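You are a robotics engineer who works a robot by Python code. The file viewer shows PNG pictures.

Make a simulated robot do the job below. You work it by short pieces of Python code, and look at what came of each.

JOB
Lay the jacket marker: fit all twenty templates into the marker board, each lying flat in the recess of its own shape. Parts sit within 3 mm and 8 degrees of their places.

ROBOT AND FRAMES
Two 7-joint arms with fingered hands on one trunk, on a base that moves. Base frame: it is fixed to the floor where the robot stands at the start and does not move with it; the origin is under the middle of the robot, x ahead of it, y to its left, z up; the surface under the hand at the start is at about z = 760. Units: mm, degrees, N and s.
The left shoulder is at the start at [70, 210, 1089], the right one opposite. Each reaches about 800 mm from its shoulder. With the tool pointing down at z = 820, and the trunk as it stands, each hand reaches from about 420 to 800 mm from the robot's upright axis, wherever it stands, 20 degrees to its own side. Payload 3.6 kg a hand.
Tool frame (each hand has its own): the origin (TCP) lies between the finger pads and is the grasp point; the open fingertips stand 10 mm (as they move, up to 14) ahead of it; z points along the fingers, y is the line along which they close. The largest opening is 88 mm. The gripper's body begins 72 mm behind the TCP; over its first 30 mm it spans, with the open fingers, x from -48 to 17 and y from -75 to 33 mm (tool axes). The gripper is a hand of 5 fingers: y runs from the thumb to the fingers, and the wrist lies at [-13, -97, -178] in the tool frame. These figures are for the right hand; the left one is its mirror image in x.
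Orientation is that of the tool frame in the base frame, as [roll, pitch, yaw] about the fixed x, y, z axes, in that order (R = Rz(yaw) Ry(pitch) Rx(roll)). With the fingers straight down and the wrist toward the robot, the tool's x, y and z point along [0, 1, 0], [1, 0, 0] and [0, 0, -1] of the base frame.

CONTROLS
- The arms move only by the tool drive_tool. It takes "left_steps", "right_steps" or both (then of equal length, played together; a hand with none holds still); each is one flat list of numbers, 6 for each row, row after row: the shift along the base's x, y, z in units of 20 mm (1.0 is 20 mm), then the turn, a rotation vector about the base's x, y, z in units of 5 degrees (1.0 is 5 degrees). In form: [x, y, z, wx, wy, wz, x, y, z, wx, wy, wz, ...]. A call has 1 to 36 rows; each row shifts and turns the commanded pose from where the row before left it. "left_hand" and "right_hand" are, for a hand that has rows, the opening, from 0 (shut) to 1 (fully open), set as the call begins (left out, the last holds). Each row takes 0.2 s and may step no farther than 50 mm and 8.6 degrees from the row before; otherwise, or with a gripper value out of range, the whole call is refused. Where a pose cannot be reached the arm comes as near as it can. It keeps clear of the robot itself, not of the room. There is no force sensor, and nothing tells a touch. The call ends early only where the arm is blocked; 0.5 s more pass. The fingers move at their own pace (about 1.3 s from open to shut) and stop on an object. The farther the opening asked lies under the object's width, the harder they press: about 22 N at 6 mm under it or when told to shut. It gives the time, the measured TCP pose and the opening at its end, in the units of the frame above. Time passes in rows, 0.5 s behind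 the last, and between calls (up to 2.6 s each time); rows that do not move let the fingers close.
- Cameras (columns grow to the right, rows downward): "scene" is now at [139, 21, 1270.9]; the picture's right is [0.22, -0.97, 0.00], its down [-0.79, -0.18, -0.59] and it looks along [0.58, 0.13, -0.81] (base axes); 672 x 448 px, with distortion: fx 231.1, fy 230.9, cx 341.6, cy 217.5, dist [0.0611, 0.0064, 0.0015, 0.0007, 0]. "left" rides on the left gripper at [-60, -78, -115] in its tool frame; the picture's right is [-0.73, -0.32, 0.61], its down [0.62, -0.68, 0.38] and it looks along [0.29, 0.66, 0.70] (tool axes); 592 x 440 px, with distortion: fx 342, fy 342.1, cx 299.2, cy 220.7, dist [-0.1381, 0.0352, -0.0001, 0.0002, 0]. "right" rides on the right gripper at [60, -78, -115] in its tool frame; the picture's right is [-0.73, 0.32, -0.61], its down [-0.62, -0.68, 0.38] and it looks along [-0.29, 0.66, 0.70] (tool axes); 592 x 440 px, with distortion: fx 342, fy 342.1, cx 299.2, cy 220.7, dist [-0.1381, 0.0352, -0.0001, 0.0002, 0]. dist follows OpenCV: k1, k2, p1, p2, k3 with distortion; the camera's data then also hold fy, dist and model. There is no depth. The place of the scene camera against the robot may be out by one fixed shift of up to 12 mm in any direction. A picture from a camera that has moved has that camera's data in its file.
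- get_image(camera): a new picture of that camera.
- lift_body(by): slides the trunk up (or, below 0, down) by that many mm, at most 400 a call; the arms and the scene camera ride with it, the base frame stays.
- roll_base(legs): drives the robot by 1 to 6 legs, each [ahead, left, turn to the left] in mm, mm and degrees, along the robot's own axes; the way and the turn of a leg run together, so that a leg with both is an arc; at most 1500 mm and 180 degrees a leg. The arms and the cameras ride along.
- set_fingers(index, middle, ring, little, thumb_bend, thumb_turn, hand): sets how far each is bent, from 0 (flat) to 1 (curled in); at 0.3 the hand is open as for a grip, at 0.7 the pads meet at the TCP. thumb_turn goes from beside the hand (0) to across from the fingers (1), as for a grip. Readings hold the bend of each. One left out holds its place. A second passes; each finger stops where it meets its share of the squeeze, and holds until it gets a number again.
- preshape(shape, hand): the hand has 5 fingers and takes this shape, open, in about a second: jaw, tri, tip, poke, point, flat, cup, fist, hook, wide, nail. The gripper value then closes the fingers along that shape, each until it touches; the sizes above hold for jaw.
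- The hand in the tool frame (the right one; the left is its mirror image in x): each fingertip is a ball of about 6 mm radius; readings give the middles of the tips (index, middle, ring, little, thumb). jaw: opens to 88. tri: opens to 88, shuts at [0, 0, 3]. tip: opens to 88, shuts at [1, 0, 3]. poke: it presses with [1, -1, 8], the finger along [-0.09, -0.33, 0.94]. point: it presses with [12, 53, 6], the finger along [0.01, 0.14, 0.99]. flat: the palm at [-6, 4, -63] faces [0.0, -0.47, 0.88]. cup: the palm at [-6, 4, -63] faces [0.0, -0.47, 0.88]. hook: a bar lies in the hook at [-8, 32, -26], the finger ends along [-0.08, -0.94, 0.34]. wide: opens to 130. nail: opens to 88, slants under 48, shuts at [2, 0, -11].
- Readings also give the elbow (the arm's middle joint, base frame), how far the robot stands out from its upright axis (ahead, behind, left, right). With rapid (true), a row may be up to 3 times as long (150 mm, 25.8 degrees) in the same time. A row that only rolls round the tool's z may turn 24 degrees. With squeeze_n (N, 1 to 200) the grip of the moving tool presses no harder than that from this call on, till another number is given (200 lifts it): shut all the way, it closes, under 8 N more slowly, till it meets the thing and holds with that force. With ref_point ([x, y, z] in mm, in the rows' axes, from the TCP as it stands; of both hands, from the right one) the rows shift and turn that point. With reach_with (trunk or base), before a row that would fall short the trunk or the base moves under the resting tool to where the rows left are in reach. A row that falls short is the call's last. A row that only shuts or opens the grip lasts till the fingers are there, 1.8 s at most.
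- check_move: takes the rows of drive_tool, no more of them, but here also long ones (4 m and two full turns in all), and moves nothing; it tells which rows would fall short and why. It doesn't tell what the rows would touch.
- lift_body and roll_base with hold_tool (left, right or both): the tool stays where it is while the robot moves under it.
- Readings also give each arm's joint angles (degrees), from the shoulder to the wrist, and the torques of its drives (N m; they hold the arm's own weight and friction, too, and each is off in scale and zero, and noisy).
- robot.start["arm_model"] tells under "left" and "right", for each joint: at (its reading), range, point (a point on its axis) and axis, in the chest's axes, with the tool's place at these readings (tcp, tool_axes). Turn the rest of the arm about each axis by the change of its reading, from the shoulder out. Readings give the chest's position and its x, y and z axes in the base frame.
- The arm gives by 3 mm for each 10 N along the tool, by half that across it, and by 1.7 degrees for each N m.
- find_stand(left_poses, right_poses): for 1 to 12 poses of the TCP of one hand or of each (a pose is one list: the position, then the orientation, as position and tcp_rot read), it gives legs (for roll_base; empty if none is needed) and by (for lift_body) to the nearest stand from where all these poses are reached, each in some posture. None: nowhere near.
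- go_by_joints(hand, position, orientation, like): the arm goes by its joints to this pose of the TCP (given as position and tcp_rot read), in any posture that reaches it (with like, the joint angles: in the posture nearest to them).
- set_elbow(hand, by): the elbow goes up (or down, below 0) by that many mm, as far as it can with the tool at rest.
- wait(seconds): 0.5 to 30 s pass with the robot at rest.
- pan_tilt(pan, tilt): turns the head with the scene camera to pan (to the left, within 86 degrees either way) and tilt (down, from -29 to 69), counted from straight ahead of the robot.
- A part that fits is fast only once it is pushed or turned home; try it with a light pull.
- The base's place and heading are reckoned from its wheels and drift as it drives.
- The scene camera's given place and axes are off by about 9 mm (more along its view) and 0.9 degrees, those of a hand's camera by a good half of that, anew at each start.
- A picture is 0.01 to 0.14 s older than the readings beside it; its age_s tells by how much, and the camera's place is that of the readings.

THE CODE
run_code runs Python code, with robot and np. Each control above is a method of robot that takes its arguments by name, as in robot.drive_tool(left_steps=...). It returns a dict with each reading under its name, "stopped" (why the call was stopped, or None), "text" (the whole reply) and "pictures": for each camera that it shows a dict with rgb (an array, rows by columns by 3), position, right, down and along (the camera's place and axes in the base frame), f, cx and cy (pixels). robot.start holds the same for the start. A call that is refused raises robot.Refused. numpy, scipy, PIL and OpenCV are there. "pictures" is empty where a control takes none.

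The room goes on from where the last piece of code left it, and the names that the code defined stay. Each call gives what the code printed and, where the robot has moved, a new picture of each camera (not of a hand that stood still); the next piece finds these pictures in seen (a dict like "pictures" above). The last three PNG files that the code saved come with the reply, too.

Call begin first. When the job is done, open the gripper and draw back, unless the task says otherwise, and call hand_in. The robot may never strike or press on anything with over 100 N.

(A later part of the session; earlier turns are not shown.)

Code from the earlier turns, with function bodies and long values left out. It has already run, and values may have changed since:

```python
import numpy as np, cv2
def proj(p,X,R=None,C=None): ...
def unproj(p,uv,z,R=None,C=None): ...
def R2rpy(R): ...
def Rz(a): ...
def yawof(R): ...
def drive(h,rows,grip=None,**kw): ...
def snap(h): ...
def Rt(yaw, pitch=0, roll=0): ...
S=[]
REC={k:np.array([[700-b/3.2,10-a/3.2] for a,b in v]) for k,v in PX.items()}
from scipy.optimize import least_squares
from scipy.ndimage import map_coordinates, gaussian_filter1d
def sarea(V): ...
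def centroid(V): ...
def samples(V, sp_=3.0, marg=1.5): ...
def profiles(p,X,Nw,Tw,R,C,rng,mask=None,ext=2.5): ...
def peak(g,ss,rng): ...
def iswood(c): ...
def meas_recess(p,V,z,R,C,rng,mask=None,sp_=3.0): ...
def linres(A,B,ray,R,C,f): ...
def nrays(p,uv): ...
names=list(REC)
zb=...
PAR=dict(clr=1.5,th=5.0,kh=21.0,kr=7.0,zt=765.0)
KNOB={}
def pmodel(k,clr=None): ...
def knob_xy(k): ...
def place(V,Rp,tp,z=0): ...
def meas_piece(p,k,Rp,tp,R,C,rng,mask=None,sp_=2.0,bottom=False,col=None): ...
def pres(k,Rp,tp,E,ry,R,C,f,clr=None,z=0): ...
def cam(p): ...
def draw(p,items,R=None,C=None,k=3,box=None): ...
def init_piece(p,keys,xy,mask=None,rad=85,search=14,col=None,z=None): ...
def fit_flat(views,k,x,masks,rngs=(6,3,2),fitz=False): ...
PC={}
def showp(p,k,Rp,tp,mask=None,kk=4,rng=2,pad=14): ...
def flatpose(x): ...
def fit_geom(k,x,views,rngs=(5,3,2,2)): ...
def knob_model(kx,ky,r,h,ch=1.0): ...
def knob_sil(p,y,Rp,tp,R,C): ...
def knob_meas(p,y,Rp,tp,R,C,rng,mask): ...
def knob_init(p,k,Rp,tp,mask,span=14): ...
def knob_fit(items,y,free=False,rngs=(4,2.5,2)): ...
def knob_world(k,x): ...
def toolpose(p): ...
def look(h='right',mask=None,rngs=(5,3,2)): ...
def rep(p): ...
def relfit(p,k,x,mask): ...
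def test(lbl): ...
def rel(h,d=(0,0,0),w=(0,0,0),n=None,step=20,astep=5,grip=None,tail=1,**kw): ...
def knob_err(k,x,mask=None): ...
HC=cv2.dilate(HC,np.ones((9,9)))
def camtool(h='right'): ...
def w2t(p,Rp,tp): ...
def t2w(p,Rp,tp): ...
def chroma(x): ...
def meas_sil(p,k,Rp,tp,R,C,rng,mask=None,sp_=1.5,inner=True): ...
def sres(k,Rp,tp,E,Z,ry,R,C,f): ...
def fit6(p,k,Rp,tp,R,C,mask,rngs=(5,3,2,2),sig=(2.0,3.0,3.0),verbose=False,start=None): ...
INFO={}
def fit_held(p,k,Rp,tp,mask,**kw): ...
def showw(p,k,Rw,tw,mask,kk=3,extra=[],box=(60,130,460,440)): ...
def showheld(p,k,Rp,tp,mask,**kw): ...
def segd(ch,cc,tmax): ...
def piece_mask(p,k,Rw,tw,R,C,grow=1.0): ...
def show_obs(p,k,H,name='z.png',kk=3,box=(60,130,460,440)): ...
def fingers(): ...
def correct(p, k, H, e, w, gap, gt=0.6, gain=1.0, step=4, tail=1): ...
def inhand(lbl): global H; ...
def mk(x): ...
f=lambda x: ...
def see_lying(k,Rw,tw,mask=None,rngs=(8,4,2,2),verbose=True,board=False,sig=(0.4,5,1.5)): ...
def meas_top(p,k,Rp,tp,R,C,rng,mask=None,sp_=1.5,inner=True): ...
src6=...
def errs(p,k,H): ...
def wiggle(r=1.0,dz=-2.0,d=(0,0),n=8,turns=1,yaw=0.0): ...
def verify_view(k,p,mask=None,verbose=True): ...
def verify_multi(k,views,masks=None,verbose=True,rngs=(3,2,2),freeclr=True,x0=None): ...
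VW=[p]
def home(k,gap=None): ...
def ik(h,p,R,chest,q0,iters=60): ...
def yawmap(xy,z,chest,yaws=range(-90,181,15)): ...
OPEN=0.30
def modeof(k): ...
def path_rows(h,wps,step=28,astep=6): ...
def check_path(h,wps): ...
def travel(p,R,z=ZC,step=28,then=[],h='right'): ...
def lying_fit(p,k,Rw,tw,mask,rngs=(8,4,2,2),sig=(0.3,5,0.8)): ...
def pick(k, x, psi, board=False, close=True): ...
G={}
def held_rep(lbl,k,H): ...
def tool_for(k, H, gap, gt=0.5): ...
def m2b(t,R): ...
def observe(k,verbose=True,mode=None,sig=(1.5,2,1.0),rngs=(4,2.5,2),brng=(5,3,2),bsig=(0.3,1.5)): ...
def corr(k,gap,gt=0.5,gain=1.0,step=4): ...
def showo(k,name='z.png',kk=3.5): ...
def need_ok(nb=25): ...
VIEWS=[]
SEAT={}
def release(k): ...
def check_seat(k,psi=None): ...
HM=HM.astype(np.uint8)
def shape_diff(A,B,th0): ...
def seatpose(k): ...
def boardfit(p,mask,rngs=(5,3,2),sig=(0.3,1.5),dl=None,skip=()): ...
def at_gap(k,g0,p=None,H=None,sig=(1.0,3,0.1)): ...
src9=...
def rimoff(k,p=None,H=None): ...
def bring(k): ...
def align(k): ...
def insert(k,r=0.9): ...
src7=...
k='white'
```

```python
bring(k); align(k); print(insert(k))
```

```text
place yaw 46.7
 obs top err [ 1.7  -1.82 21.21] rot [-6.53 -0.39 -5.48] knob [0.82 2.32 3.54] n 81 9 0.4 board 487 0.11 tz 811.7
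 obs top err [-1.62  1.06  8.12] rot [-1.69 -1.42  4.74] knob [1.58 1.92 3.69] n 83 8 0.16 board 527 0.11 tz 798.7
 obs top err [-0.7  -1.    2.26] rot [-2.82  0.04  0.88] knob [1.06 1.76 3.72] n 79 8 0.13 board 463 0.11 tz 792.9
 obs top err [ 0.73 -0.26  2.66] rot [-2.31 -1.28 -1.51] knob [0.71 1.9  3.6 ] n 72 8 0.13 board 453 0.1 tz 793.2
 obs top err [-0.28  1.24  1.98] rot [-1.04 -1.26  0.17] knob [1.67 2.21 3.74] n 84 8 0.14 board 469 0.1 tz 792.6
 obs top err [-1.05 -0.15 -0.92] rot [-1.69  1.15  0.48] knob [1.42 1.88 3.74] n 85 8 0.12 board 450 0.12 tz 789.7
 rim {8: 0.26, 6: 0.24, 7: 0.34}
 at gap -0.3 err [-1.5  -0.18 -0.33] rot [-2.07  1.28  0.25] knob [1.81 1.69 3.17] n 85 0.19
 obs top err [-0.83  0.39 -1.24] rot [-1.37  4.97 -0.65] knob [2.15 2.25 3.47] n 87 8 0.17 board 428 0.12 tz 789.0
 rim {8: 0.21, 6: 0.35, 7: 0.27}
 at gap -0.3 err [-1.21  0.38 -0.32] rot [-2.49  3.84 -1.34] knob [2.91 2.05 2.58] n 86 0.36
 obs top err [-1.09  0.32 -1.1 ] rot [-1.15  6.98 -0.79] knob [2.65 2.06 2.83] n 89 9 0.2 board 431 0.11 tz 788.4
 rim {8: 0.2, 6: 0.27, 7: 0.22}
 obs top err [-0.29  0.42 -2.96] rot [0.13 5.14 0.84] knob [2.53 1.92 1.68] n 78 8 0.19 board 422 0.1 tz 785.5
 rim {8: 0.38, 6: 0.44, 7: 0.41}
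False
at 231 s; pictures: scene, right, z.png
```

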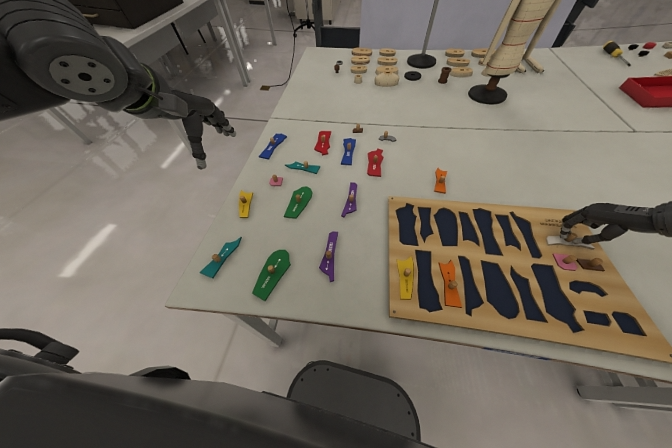

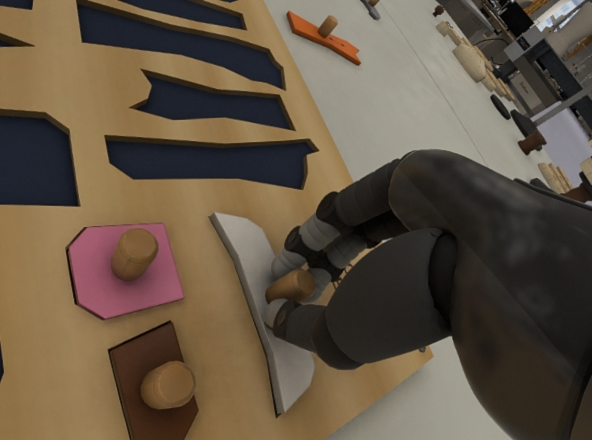

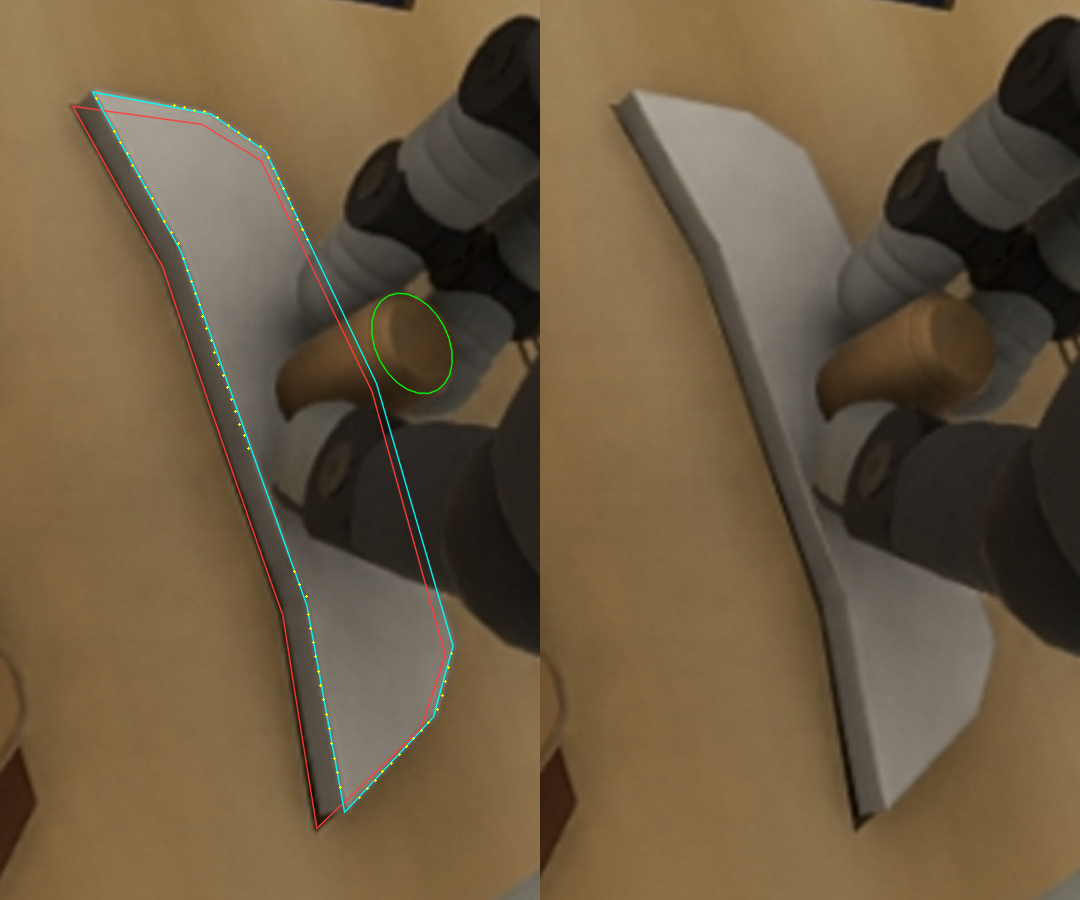

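```python
rel('right',(0,0,5),n=3); observe(k,mode='top',sig=(2,1.5,0.5))
corr(k,1.8,gt=0.8); observe(k,mode='top',sig=(2,1.5,0.4))
corr(k,1.0,gt=0.5,gain=0.7); observe(k,mode='top',sig=(2,1.5,0.4)); print(rimoff(k)); showo(k); fingers()
```

```text
obs top err [0.26 2.   2.53] rot [-0.63  4.   -2.18] knob [3.37 2.79 1.66] n 86 9 0.18 board 456 0.11 tz 790.9
 obs top err [ 0.32 -1.11  1.38] rot [-0.91  0.64  0.42] knob [2.97 2.39 1.39] n 81 8 0.15 board 447 0.1 tz 789.6
 obs top err [0.19 0.46 1.23] rot [ 1.1  -1.92 -0.74] knob [3.63 2.23 1.7 ] n 88 9 0.15 board 453 0.11 tz 789.7
{8: 0.16, 6: 0.2, 7: 0.2}
  w 7.7 [7.6, 10.2, 4.1] [-7.1, 8.2, 2.8] [0.7, -10.4, 3.1] t 235.2
at 235 s; pictures: scene, right, z.png
```

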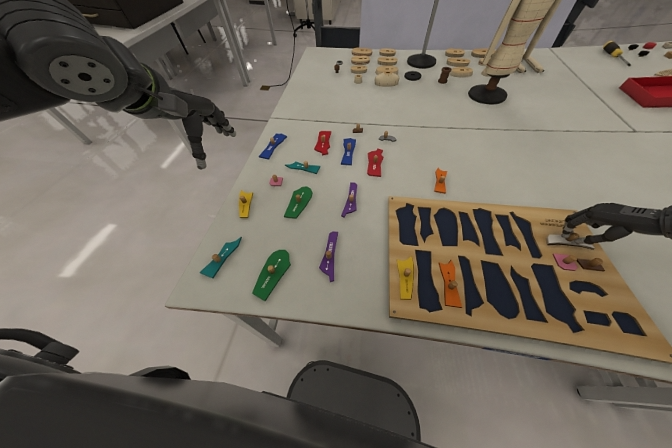

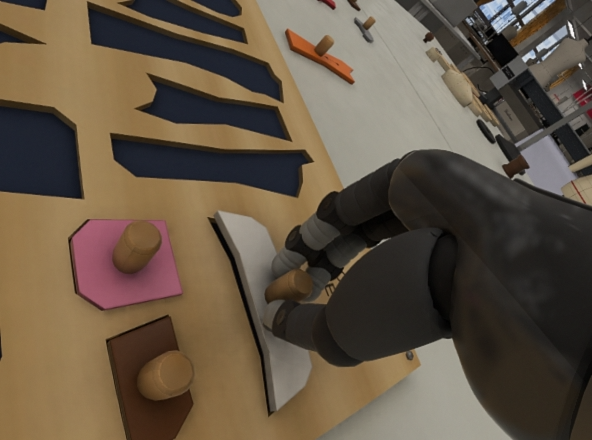

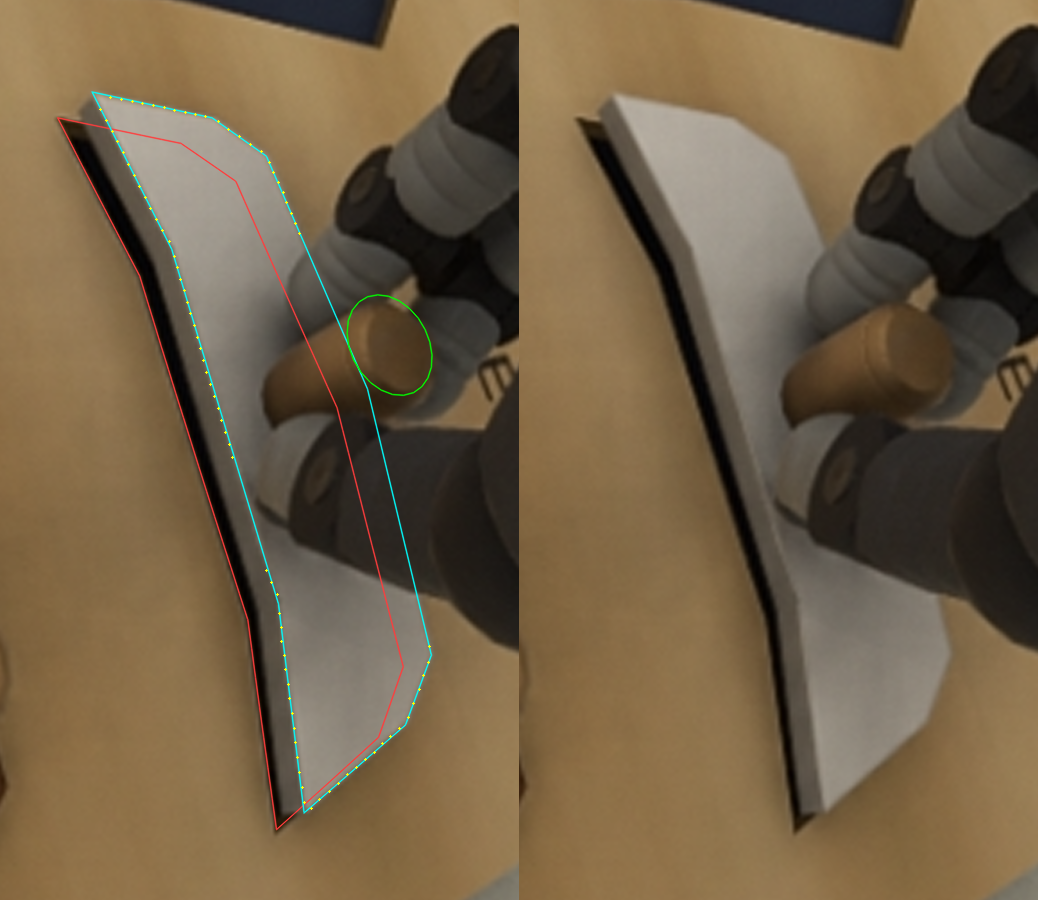

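```python
corr(k,-0.8,gt=0.0,gain=0.7,step=1.2); e,w=observe(k,mode='top',sig=(2,1.5,0.4)); print(rimoff(k))
corr(k,-2.5,gt=0.0,gain=0.7,step=1.2); e,w=observe(k,mode='top',sig=(2,1.5,0.4)); print(rimoff(k)); showo(k)
```

```text
obs top err [-0.34  0.02 -0.64] rot [ 2.06  1.43 -0.36] knob [3.05 2.38 1.51] n 86 9 0.15 board 443 0.11 tz 787.6
{8: 0.21, 6: 0.33, 7: 0.26}
 obs top err [-0.52 -0.34 -3.18] rot [-0.14 -0.11 -0.11] knob [3.14 2.19 1.82] n 89 9 0.1 board 441 0.1 tz 785.4
{8: 0.24, 6: 0.4, 7: 0.3}
at 238 s; pictures: scene, right, z.png
```

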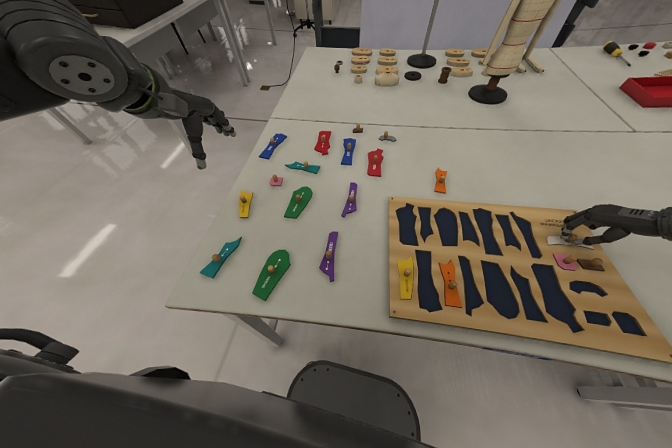

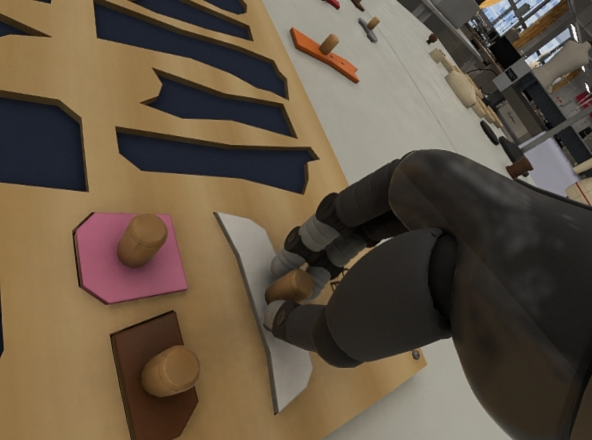

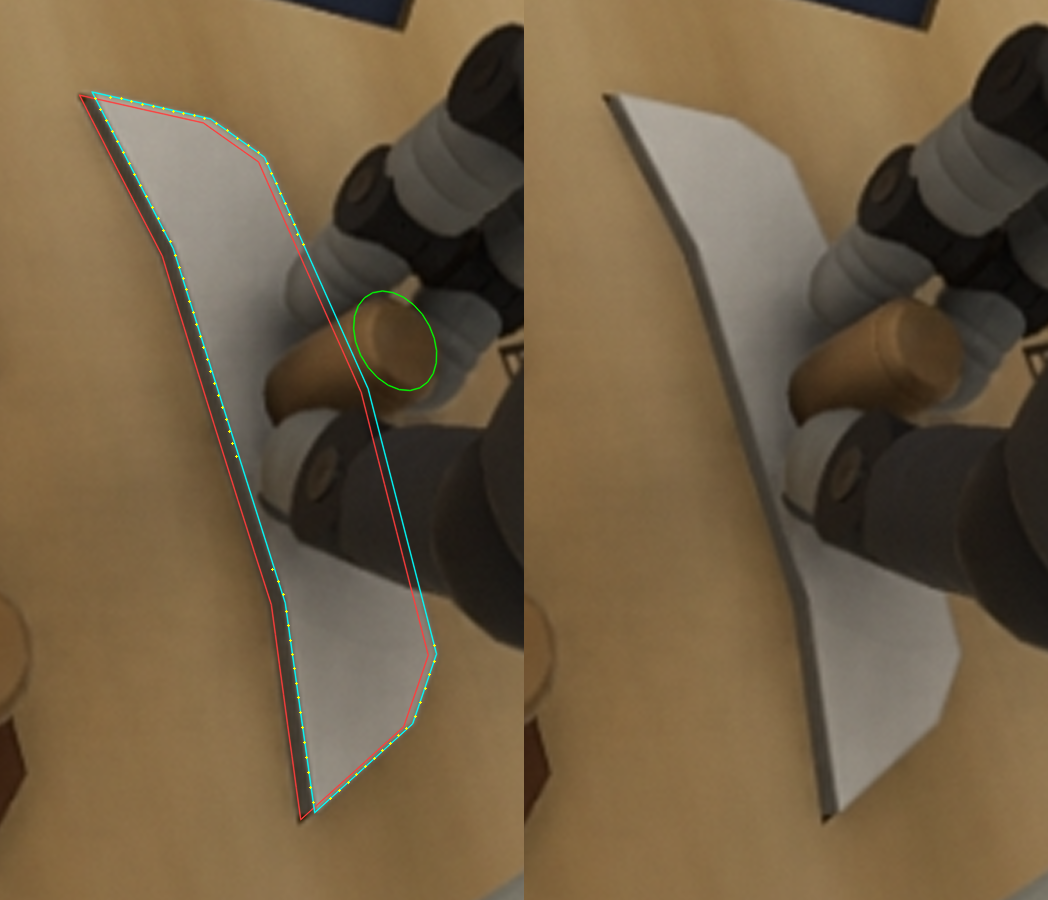

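```python
rel('right',(0,0,-0.7),n=1); release(k); check_seat(k)
```

```text
seat white    dxy  0.59 -0.30 tilt  0.20  0.29 yaw -0.17 top 1.76 (1.6..2.0) clr 0.46 views 2 n 233 e 0.16 sd tilt 0.25 0.66 z 0.17
 board pts [328, 300]
at 245 s; pictures: scene, right, v.png
```

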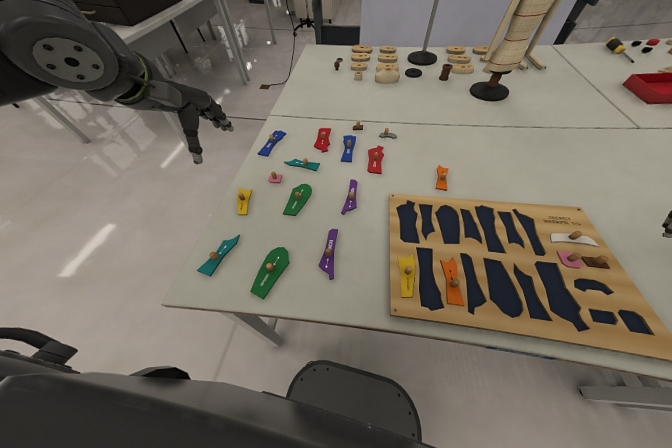

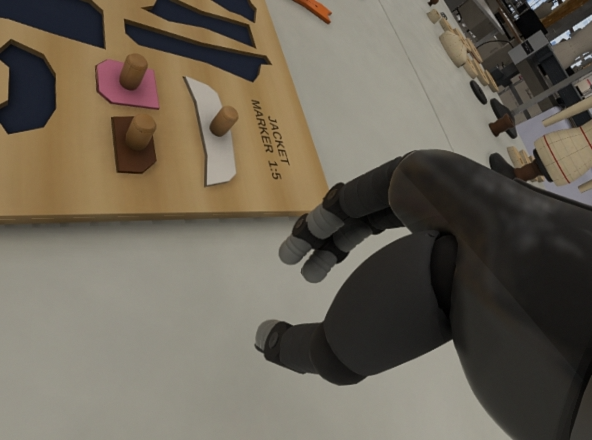

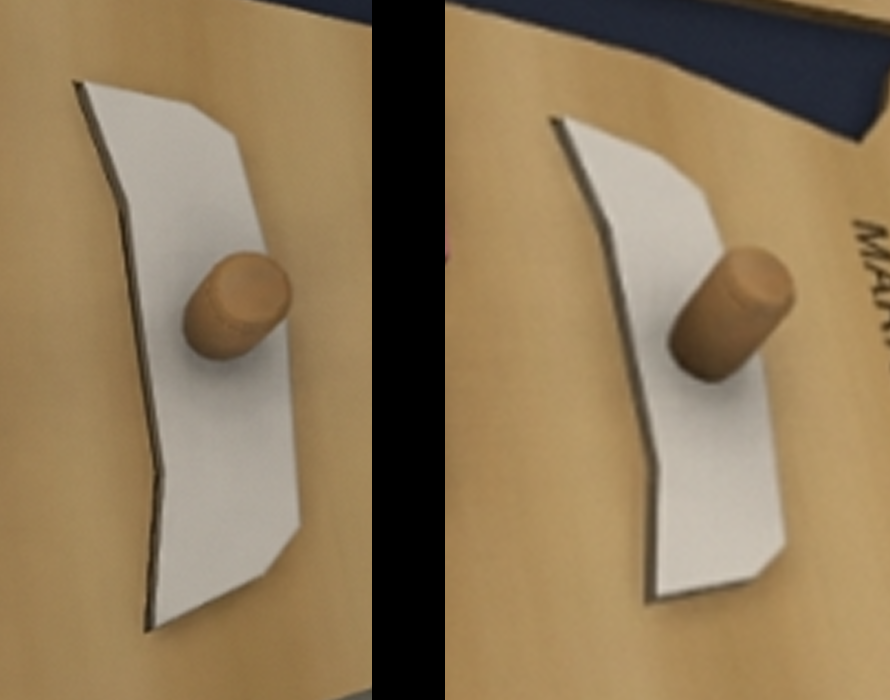

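```python
src10=r'''
def insert(k,tries=2):
    L=np.linalg.norm(pmodel(k),axis=1).max(); ob=lambda s=0.35: observe(k,mode='top',sig=(2,1.5,s),rngs=(3.5,2,2))
    def low(e,w):  # heights of the plate's underside corners
        return place(pmodel(k),*t2w(G['p'],*G['H']),-PAR['th'])[:,2]-zb
    for t in range(tries):
        e,w=G['e'],G['w']
        for i in range(3):
            corr(k,1.0,gt=0.4,gain=0.7,step=1.5); e,w=ob()
            if np.hypot(*e[:2])<0.7 and abs(np.radians(w[2]))*L<0.6: break
        for g in (-0.8,-2.4):
            corr(k,g,gt=0,gain=0.7,step=1.2); e,w=ob()
        ro=rimoff(k); print(' rim',ro,'low',low(e,w).round(1))
        if np.hypot(*e[:2])>1.0 or max(list(ro.values())+[0])>0.55:
            Hn,e,w=at_gap(k,-0.5); G.update(H=Hn,e=e,w=w); corr(k,-1.0,gt=0,gain=0.9,step=0.7); e,w=ob()
        wiggle(0.8,float(np.clip(-4.2-e[2],-3.5,-0.5))); e,w=ob(0.5)
        ro=rimoff(k); Z=low(e,w); print(' rim',ro,'low',Z.round(1))
        ok=e[2]<-2.9 and np.hypot(*e[:2])<1.1 and max(list(ro.values())+[0])<0.55 and Z.max()<-1.3
        if ok or t==tries-1: break
        print(' retry'); rel('right',(0,0,5),n=3); observe(k,sig=(2,1.5,0.5))
    showo(k); return ok
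def twin_knob(k):
    o=k[:-1]+('A' if k[-1]=='B' else 'B')
    x=min([shape_diff(REC[o]*[1,-1],REC[k],t) for t in (11,191)],key=lambda r:r[2])[0]
    return Rz(x[2])[:2,:2]@(KNOB[o]*[1,-1])+x[:2]
'''
open('st3.py','w').write(src10); exec(src10)
src7=src7.replace("        d=kt-GR-[0,0,hh]\n","""        if i<2 and refk:
            y,n_,e_=knob_fit([(p,Rw,tw,HM)],np.r_[knob_xy(k),5.9,20.0],rngs=(6,3,2) if i==0 else (3,2)); print('  knob fit',knob_xy(k),'->',y[:2],n_,round(e_,2))
            if n_>25 and e_<0.8 and np.linalg.norm(y[:2]-knob_xy(k))<4:
                KNOB[k]=y[:2]; t_,R_=toolpose(p); kt=R_.T@(Rw@np.r_[knob_xy(k),0]+tw-t_)
        d=kt-GR-[0,0,hh]\n""").replace("board=False,close=True)","board=False,close=True,refk=True)")
exec(src7); open('pk.py','w').write(src7)
k='facingB'; print(twin_knob(k),KNOB[k]); KNOB[k]=twin_knob(k)
pick(k,[573.11,107.37,-1.79,765.1],55); bring(k); align(k); print(insert(k))
```

```text
[-6.74 -3.31] [-6.14 -1.2 ]
 pick facingB [573.89 107.33 765.66] -1.9 knob [ 2.41 -0.85 55.46] n 153 8 0.23
  knob fit [-6.74 -3.31] -> [-6.95 -1.97] 60 0.55
 pick facingB [572.68 106.61 766.27] -2.0 knob [-0.3   1.43 32.34] n 125 7 0.31
  knob fit [-6.95 -1.97] -> [-7.   -1.92] 43 0.76
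 pick facingB [573.06 107.63 765.25] -2.1 knob [-0.16  0.8  14.11] n 108 7 0.35
  closed rot [-1.23  0.28  1.36] knob [-0.21  2.88  3.92] n 105 6 0.33 w 9.1 [9.4, 10.3, -9.7]
  lifted rot [0.26 0.39 6.54] knob [0.02 2.18 4.01] n 85 6 0.24 w 6.9 [9.2, 10.3, -11.1]
 place yaw 63.5
 obs sil err [ 1.86  0.05 22.96] rot [2.21 2.77 1.59] knob [-0.42  1.57  3.96] n 85 6 0.5 board 403 0.09 tz 814.0
 obs sil err [-0.87  0.06  5.48] rot [-0.08  1.3   1.18] knob [-0.09  1.81  3.98] n 92 6 0.45 board 372 0.09 tz 796.6
 obs sil err [0.42 0.25 2.36] rot [ 0.32 -0.58  0.83] knob [-0.09  1.7   4.03] n 107 6 0.26 board 374 0.09 tz 793.5
 obs sil err [0.67 0.32 1.82] rot [ 0.75 -1.02  0.77] knob [-0.17  1.69  4.06] n 107 6 0.22 board 372 0.11 tz 793.0
 obs sil err [-0.74  0.    2.44] rot [ 0.58 -0.04  0.13] knob [-0.23  1.58  3.91] n 107 6 0.3 board 373 0.1 tz 793.4
 obs top err [ 1.89 -1.24  1.53] rot [-1.6  -3.59 -2.74] knob [-0.38  2.24  4.38] n 74 6 0.63 board 379 0.1 tz 793.0
 obs top err [-0.43 -0.36  0.18] rot [-1.03 -0.62 -0.99] knob [-0.12  1.94  4.55] n 77 6 0.51 board 355 0.09 tz 791.9
 obs top err [-0.23 -0.13  1.58] rot [-0.73  1.38 -1.33] knob [-0.28  1.68  4.61] n 77 6 0.52 board 359 0.1 tz 793.3
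 obs top err [ 0.65 -0.19 -1.19] rot [-0.55 -1.14 -0.74] knob [-0.32  1.91  4.93] n 77 6 0.41 board 342 0.09 tz 790.9
 obs top err [-0.01 -0.03 -2.26] rot [-1.76 -0.57 -0.94] knob [-0.43  1.72  5.07] n 78 6 0.4 board 329 0.1 tz 789.9
 rim {1: 0.12, 2: 0.05, 3: 0.12} low [-3.3 -3.  -2.8 -2.3 -1.9 -1.8 -1.5 -1.7 -2.1 -2.5]
 obs top err [ 0.17  0.48 -4.1 ] rot [-0.48  1.25  0.21] knob [-0.25  1.89  4.73] n 78 6 0.3 board 327 0.1 tz 787.7
 rim {1: 0.12, 2: 0.08, 3: 0.05} low [-3.  -2.8 -3.1 -3.2 -3.3 -4.3 -5.5 -5.7 -5.8 -4.4]
True
at 272 s; pictures: scene, right, z.png
```

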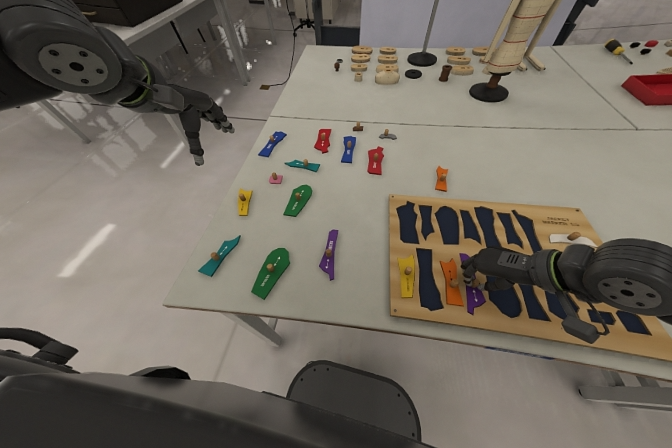

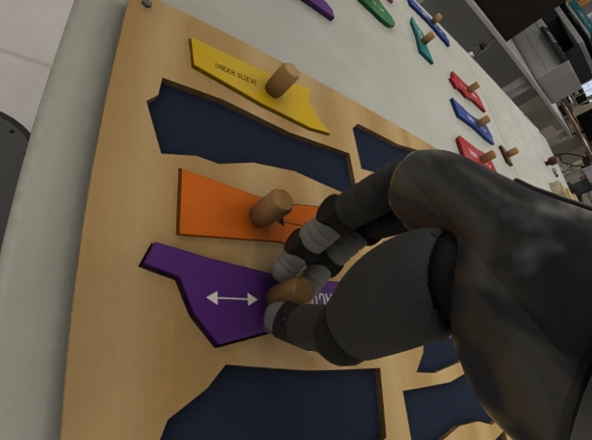

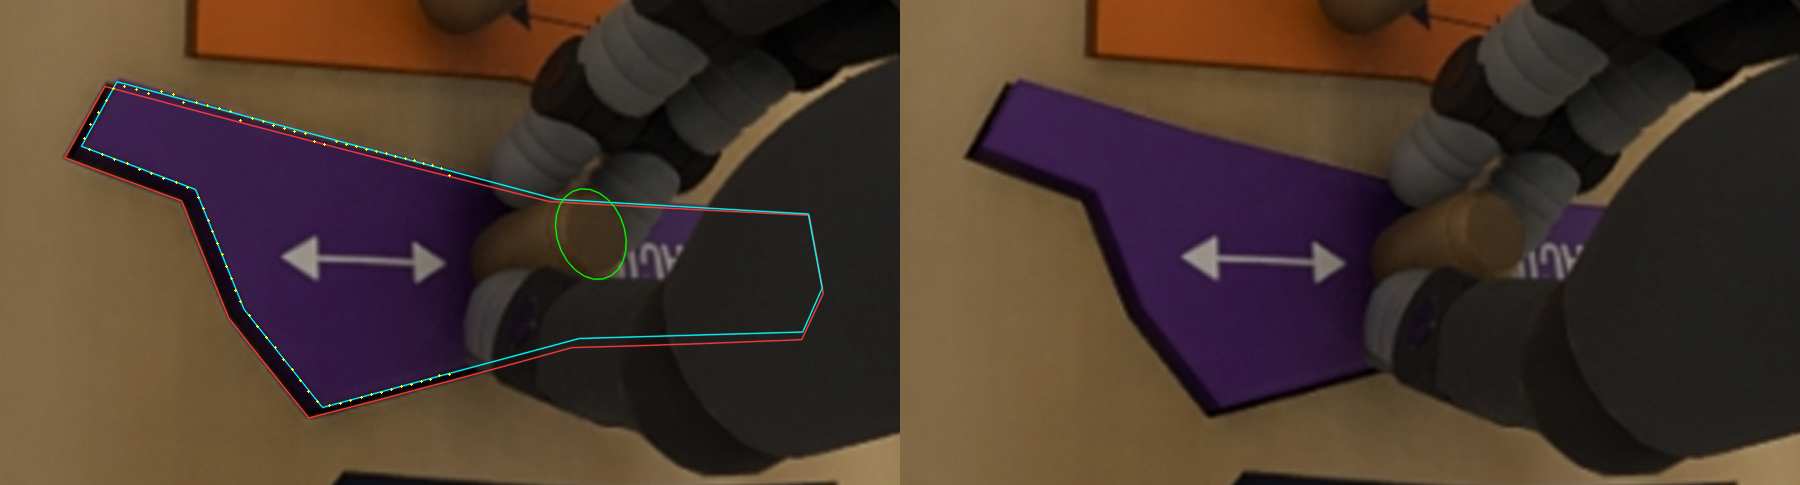

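```python
release(k); check_seat(k)
# residual along each recess edge in the survey views
KINK=[]
for j in names:
    V=REC[j]; acc={}
    for p in S:
        R,C=cam(p); E,T,uv=meas_recess(p,V,zb,R,C,2.0,HM,sp_=2.0)
        if len(E)==0: continue
        X=unproj(p,uv,zb,R,C)[:,:2]; D=(np.roll(V,-1,0)-V); Ln=np.linalg.norm(D,axis=1); N=np.sign(sarea(V))*np.c_[D[:,1],-D[:,0]]/Ln[:,None]
        r=((X-V[E])*N[E]).sum(1)
        for e_,t_,r_ in zip(E,T,r): acc.setdefault((e_,round(t_,3)),[]).append(r_)
    for e_ in range(len(V)):
        ts=sorted(t for (a,t) in acc if a==e_); rs=np.array([np.median(acc[(e_,t)]) for t in ts])
        if len(rs)>6:
            sm=gaussian_filter1d(rs,1.0)
            if sm.max()-sm.min()>0.3: print(j,e_,'len %.0f'%Ln[e_],np.round(sm[::max(1,len(sm)//10)],2)); KINK.append((j,e_,np.array(ts),sm))
```

```text
seat facingB  dxy  0.27  0.36 tilt  1.58  0.31 yaw  0.19 top 1.96 (1.5..2.6) clr 0.80 views 2 n 353 e 0.42 sd tilt 0.43 0.12 z 0.11
 board pts [531, 683]
frontA 4 len 38 [ 0.11  0.07  0.03 -0.01 -0.07 -0.13 -0.17 -0.2  -0.17 -0.12 -0.09 -0.08 -0.05 -0.05 -0.03  0.03  0.1   0.12]
frontA 5 len 55 [-0.25 -0.23 -0.12 -0.02  0.12  0.21  0.19  0.11  0.03  0.01 -0.05 -0.13 -0.18]
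frontB 4 len 38 [ 0.18  0.14  0.08  0.02 -0.05 -0.12 -0.16 -0.16 -0.12 -0.08 -0.04 -0.02 -0.01  0.    0.02  0.07  0.12  0.14]
frontB 5 len 55 [-0.24 -0.2  -0.1  -0.    0.09  0.18  0.17  0.13  0.07 -0.   -0.04 -0.08 -0.15]
tealA 1 len 52 [ 0.2   0.12  0.04 -0.06 -0.17 -0.21 -0.33 -0.32 -0.19 -0.07  0.09  0.23  0.35]
tealB 1 len 52 [ 0.33  0.24  0.13  0.03 -0.06 -0.16 -0.25 -0.28 -0.21 -0.08  0.03  0.14  0.26]
backA 7 len 56 [-0.18 -0.13 -0.09 -0.03  0.07  0.14  0.18  0.14  0.08  0.04  0.02 -0.05 -0.09 -0.12]
orangeA 8 len 52 [-0.15 -0.13 -0.06  0.03  0.11  0.16  0.12  0.05  0.05 -0.   -0.07 -0.1  -0.11]
facingA 9 len 68 [ 0.19  0.14  0.02 -0.02 -0.07 -0.14 -0.19 -0.26 -0.07  0.05  0.28]
facingB 9 len 68 [ 0.14  0.09  0.07 -0.02 -0.07 -0.12 -0.18 -0.19 -0.01  0.12  0.33]
at 279 s; pictures: scene, right, v.png
```

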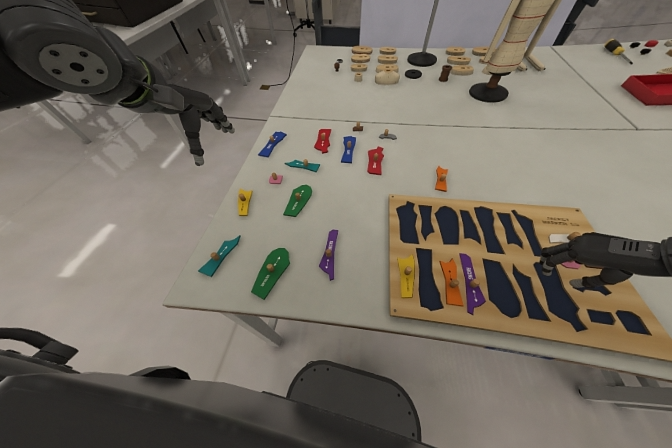

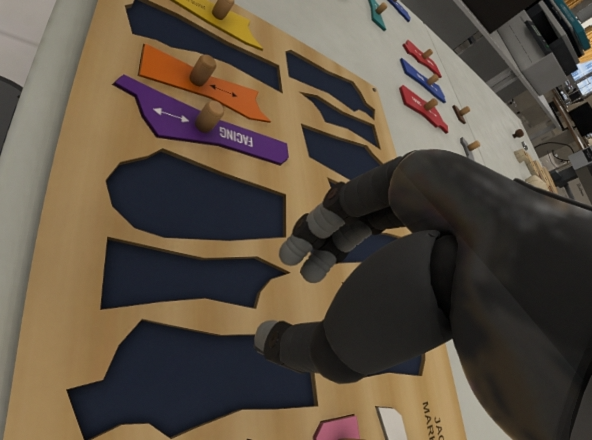

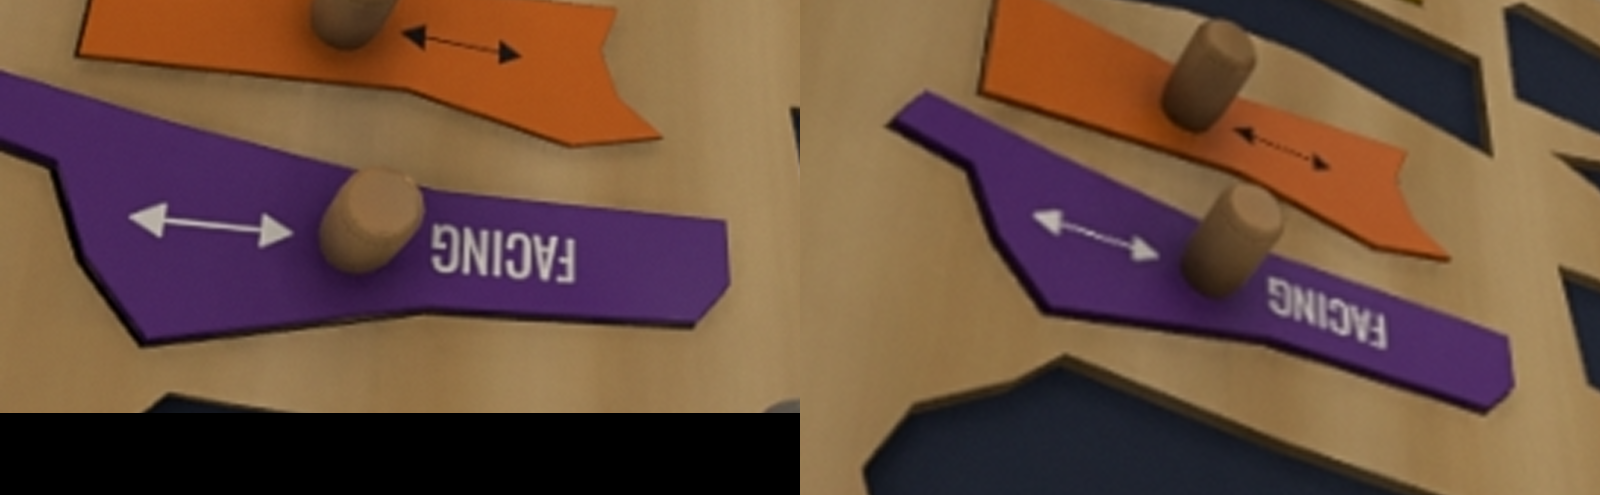

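```python
add={}
for j,e_,ts,sm in KINK:
    i=np.abs(sm-np.linspace(sm[0],sm[-1],len(sm))).argmax()
    add.setdefault(j.rstrip('AB'),{}).setdefault(e_,[]).append(ts[i])
for j in names:
    a=add.get(j.rstrip('AB'),{}); V=REC[j]; o=[]
    for i in range(len(V)):
        o.append(V[i])
        if i in a: o.append(V[i]+np.mean(a[i])*(V[(i+1)%len(V)]-V[i]))
    REC[j]=np.array(o)
off=np.cumsum([0]+[len(REC[j]) for j in names])
for j in names:
    for it in range(2):
        V=REC[j]; M=[]
        for p in S:
            R,C=cam(p); E,T,uv=meas_recess(p,V,zb,R,C,2.0,HM,sp_=1.5)
            if len(E): M.append((R,C,E,nrays(p,uv)))
        def f(x):
            W=np.c_[x.reshape(-1,2),np.full(len(V),zb)]
            return np.concatenate([linres(W[E],W[(E+1)%len(V)],ry,R,C,342) for R,C,E,ry in M]+[(x-V.ravel())*0.15])
        REC[j]=least_squares(f,V.ravel(),loss='soft_l1',f_scale=0.3).x.reshape(-1,2)
src6=src6.replace("    j=np.clip(val.argmax(1),1,L-2)\n","""    wall=((proj(p,X-PAR['th']*Rp[:,2],R,C)-uv)*n).sum(1)
    mx=np.where(np.abs(ss)[None]<rng+1,mag,0).max(1)
    val&=mag>(np.where(wall>1.2,0.17,0.45)*mx)[:,None]
    j=np.clip(val.argmax(1),1,L-2)\n""")
open('sil.py','w').write(src6); exec(src6)
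print([(j,np.round(centroid(REC[j]),1)) for j in ('orangeB','facingB','tealA')])
for j,vs in [('orangeB',VW),('brownA',VIEWS[0:2]),('pinkA',VIEWS[2:4]),('yellowB',VIEWS[4:6]),('white',VIEWS[6:8]),('facingB',VIEWS[8:10])]: SEAT[j]=verify_multi(j,vs)
def putdown(k,xy,psi,ztop=765.1):
    # set the held template on the table, its knob at xy
    H=G['H']; R=Rt(psi); kb=np.r_[knob_xy(k),0]; f=H[0]@kb+H[1]
    t=np.r_[xy,ztop]-R@f
    travel(t+[0,0,18],R,then=[(t,R)])
    p=snap('right'); H=fit_held(p,k,*H,HC,rngs=(7,4,2.5,2),sig=(2,2,0.3),mode=modeof(k)); G['H']=H
    Rw,tw=t2w(p,*H); zf=(Rw@kb+tw)[2]
    rel('right',(0,0,ztop+4-zf),step=6,tail=0); rel('right',(0,0,-4.6),n=3)
    drive('right',[[0]*6]*2,grip=OPEN)
    p=snap('right'); Rw,tw=t2w(p,*H); th=R2rpy(Rw)[2]
    Rw,tw,kt=lying_fit(p,k,Rz(th),np.r_[tw[:2],ztop],HM,rngs=(6,4,2,2))
    print(' put',k,tw,round(R2rpy(Rw)[2],1),'knob',kt,INFO['n'],round(INFO['e'],2))
    rel('right',(0,0,12),n=2,tail=0); rel('right',(0,0,32),n=2,tail=0)
    return np.r_[tw[:2],R2rpy(Rw)[2],ztop]
k='orangeA'; KNOB[k]=twin_knob(k); print(KNOB[k])
pick(k,[703.32,-139.68,169.83,765.1],-10)
PC[k]=putdown(k,(500,45),100)
```

```text
[('orangeB', array([ 376.6, -148.3])), ('facingB', array([ 385.3, -187.7])), ('tealA', array([533.4, -96.6]))]
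seat orangeB  dxy  0.36 -0.57 tilt -0.30 -0.37 yaw -0.07 top 2.05 (1.7..2.4) clr 0.57 views 3 n 300 e 0.29 sd tilt 0.35 0.15 z 0.08
seat brownA   dxy  0.44 -0.04 tilt -0.24  0.24 yaw  0.25 top 1.73 (1.6..1.9) clr 0.36 views 2 n 96 e 0.42 sd tilt 0.75 1.23 z 0.39
seat pinkA    dxy  0.50 -0.30 tilt  0.05  0.93 yaw  0.07 top 1.62 (1.3..1.9) clr 0.49 views 2 n 134 e 0.23 sd tilt 0.59 0.55 z 0.26
seat yellowB  dxy -0.02  0.32 tilt  1.16 -0.02 yaw -0.01 top 2.09 (1.8..2.6) clr 0.72 views 2 n 290 e 0.21 sd tilt 0.35 0.20 z 0.11
seat white    dxy  0.60 -0.31 tilt  0.26  0.27 yaw -0.14 top 1.75 (1.5..2.0) clr 0.48 views 2 n 233 e 0.16 sd tilt 0.25 0.66 z 0.17
seat facingB  dxy  0.50  0.64 tilt  0.03 -0.03 yaw -0.01 top 1.79 (1.8..1.8) clr 0.47 views 2 n 351 e 0.20 sd tilt 0.36 0.10 z 0.09
[8.42 1.84]
 pick orangeA [ 702.76 -140.78  764.4 ] 169.9 knob [-1.22  0.16 60.2 ] n 171 10 0.24
  knob fit [8.42 1.84] -> [7.85 1.92] 51 0.62
 pick orangeA [ 703.65 -141.17  765.51] 169.9 knob [ 0.24  1.33 29.31] n 152 8 0.32
  knob fit [7.85 1.92] -> [7.37 1.49] 44 0.56
 pick orangeA [ 703.91 -141.01  764.37] 170.0 knob [ 0.52  1.33 13.73] n 113 6 0.3
  closed rot [-0.35 -0.47 -3.11] knob [-0.09  4.87  4.07] n 134 7 0.36 w 9.5 [11.1, 9.8, -8.8]
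  lifted rot [ 2.83 -0.59 -0.89] knob [-0.85  4.58  4.09] n 116 7 0.27 w 10.0 [11.1, 10.5, -9.3]
 put orangeA [497.35  52.34 765.51] -74.5 knob [-0.28  4.65 13.99] 121 0.34
at 301 s; pictures: scene, right, z.png
```

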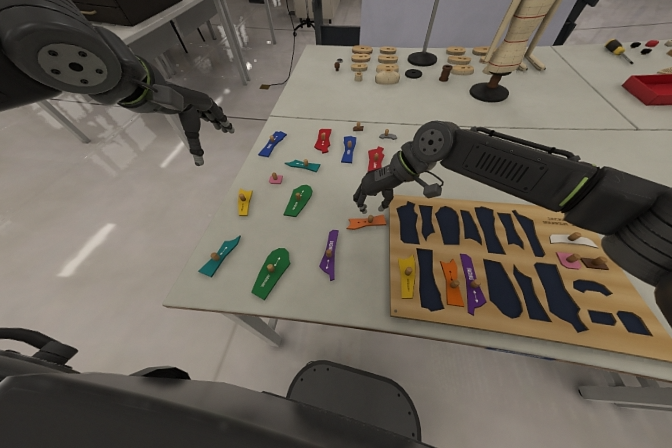

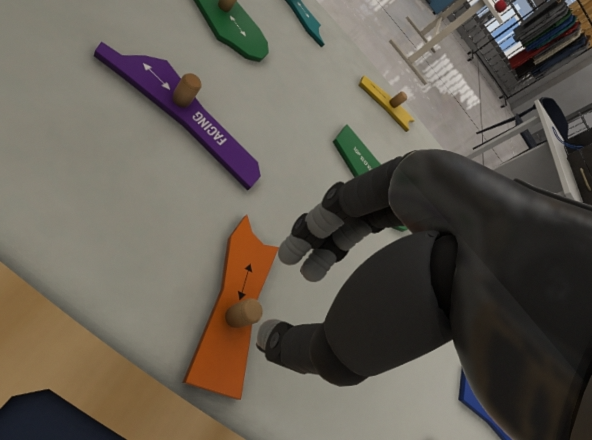

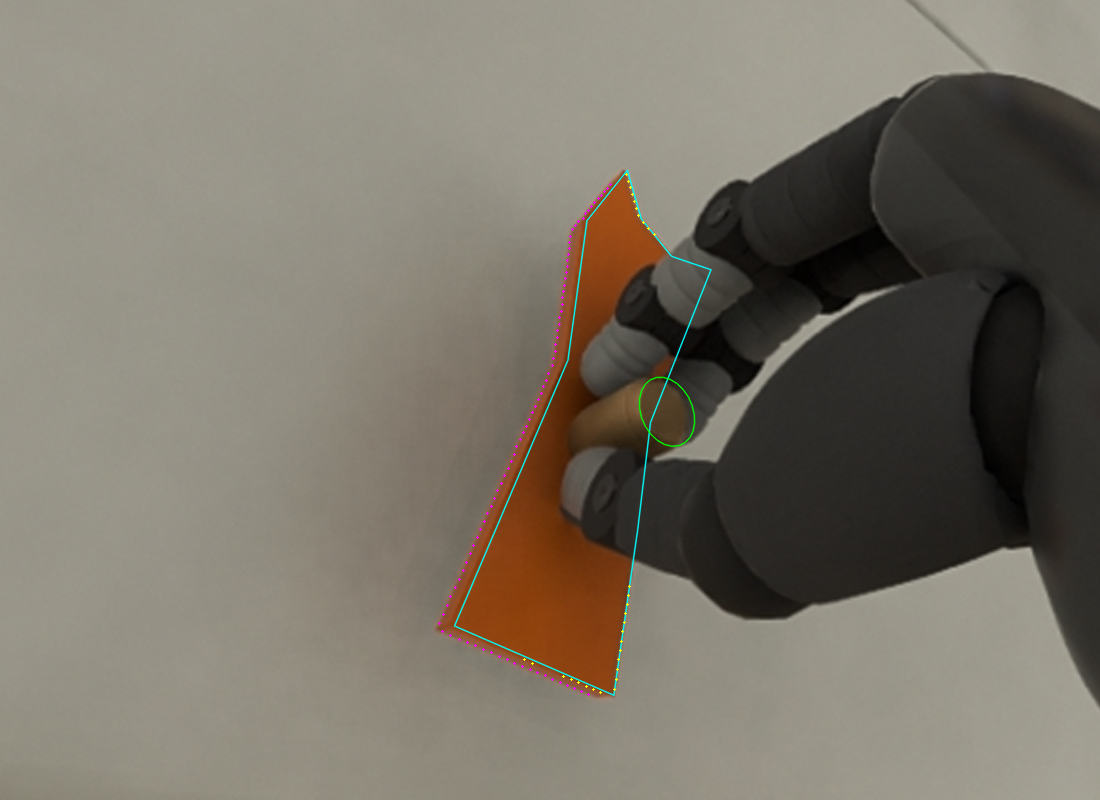

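```python
KNOB[k]=np.array([8.8,1.9])
pick(k,PC[k],-10,refk=False); bring(k); align(k); print(insert(k))
```

```text
pick orangeA [498.6   48.64 765.59] -74.8 knob [-4.66  0.48 58.06] n 126 10 0.32
 pick orangeA [497.84  49.35 764.73] -74.8 knob [ 0.3   0.91 32.58] n 117 10 0.34
 pick orangeA [498.68  49.77 764.89] -74.8 knob [ 1.19  1.9  13.66] n 99 9 0.25
  closed rot [ 0.88  0.08 -4.  ] knob [0.22 4.14 3.45] n 87 8 0.37 w 9.2 [10.6, 10.6, -8.9]
  lifted rot [ 0.92 -4.76 -0.31] knob [-0.55  4.    3.78] n 91 8 0.27 w 9.6 [8.6, 10.6, -10.9]
 place yaw 64.4
 obs sil err [ 0.29 -1.2  21.37] rot [-0.38 -2.75 -1.46] knob [-0.9   2.75  3.63] n 87 8 0.17 board 563 0.1 tz 812.1
 obs sil err [1.21 1.31 6.31] rot [ 0.38 -3.09  0.15] knob [-0.79  2.62  3.67] n 75 8 0.15 board 512 0.09 tz 797.1
 obs sil err [-1.43  1.34  3.02] rot [ 1.9  -0.68  0.76] knob [-0.47  2.17  3.74] n 70 8 0.3 board 511 0.09 tz 793.9
 obs sil err [-1.54 -0.17  1.99] rot [1.85 1.22 0.71] knob [-0.81  2.13  3.64] n 71 8 0.34 board 505 0.09 tz 792.8
 obs sil err [ 0.08 -0.16  2.18] rot [ 1.33 -1.07 -0.25] knob [-0.91  2.34  3.61] n 56 7 0.32 board 499 0.09 tz 793.0
 obs top err [ 0.5  -0.19  1.47] rot [ 0.29  0.25 -0.18] knob [-0.87  2.01  3.34] n 81 7 0.3 board 486 0.1 tz 792.0
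 obs top err [-0.15 -0.25 -0.63] rot [ 0.01 -0.18 -0.15] knob [-0.79  2.12  3.19] n 84 8 0.25 board 478 0.08 tz 789.8
 obs top err [ 0.   -0.24 -1.33] rot [0.63 0.76 0.04] knob [-0.57  2.07  3.07] n 83 7 0.18 board 473 0.09 tz 788.9
 rim {3: 0.17, 6: 0.18} low [-1.6 -2.  -1.3 -1.  -0.7 -0.7 -0.7 -0.5 -1.1 -1.3]
 obs top err [ 0.    0.1  -4.64] rot [1.67 1.86 0.07] knob [-1.12  2.1   2.51] n 81 7 0.17 board 460 0.09 tz 785.1
 rim {3: 0.21, 6: 0.27} low [-5.3 -6.3 -4.6 -3.9 -3.1 -3.2 -3.  -2.5 -4.  -4.5]
True
at 327 s; pictures: scene, right, z.png
```

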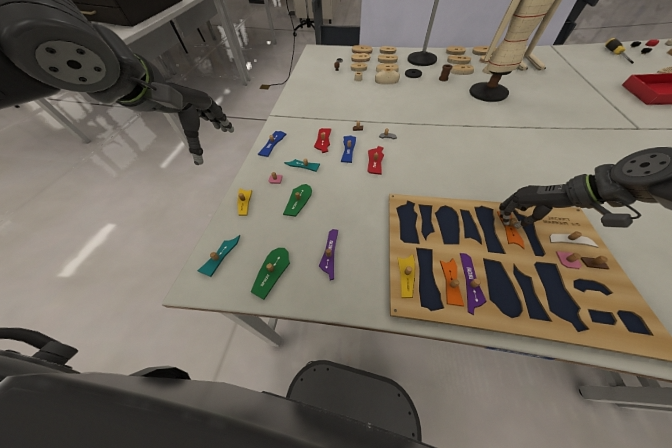

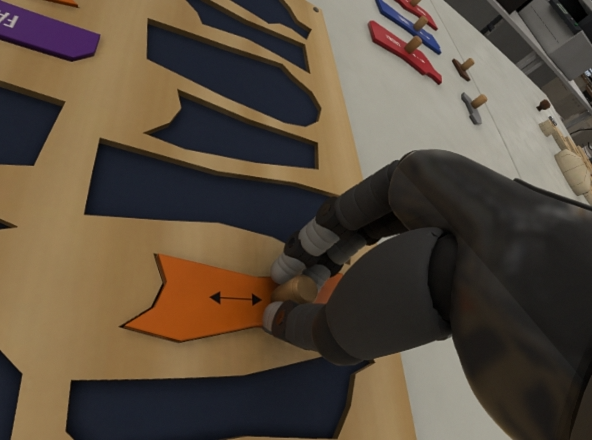

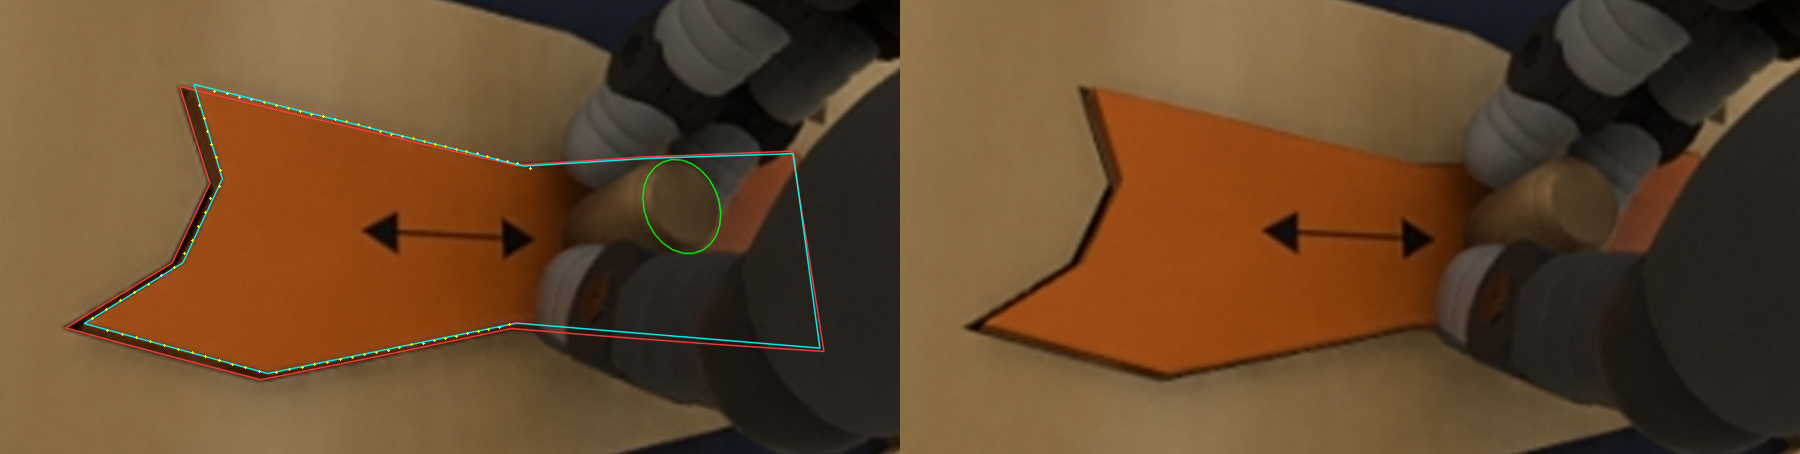

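```python
release(k); check_seat(k)
k='facingA'; KNOB[k]=twin_knob(k); print(KNOB[k])
pick(k,[389.0,121.37,-180.71,765.1],15)
PC[k]=putdown(k,(445,105),120)
```

```text
seat orangeA  dxy  0.71 -0.09 tilt  0.27  0.05 yaw  0.08 top 1.84 (1.8..1.9) clr 0.48 views 2 n 303 e 0.25 sd tilt 0.36 0.15 z 0.11
 board pts [458, 537]
[ 7.28 -0.4 ]
 pick facingA [389.66 121.01 765.64] 179.2 knob [-1.84  2.08 60.53] n 177 9 0.22
  knob fit [ 7.28 -0.4 ] -> [ 6.68 -0.28] 51 0.34
 pick facingA [390.58 120.13 764.62] 179.2 knob [-0.32  0.22 31.64] n 125 8 0.25
  knob fit [ 6.68 -0.28] -> [ 6.92 -0.41] 42 0.46
 pick facingA [390.13 120.65 764.93] 179.3 knob [ 1.3   2.05 15.37] n 91 7 0.29
 pick facingA [388.95 120.17 765.21] 179.3 knob [ 0.47  1.38 13.24] n 84 7 0.29
  closed rot [ 0.11 -1.49 -2.56] knob [0.27 2.51 3.06] n 91 6 0.29 w 9.2 [8.9, 8.3, -11.3]
  lifted rot [ 0.49 -2.08  1.47] knob [0.05 2.76 3.15] n 105 6 0.35 w 7.2 [8.1, 8.9, -11.1]
 put facingA [445.82 109.23 764.88] -76.8 knob [-0.13  1.65 11.9 ] 100 0.32
at 358 s; pictures: scene, right, v.png, z.png
```

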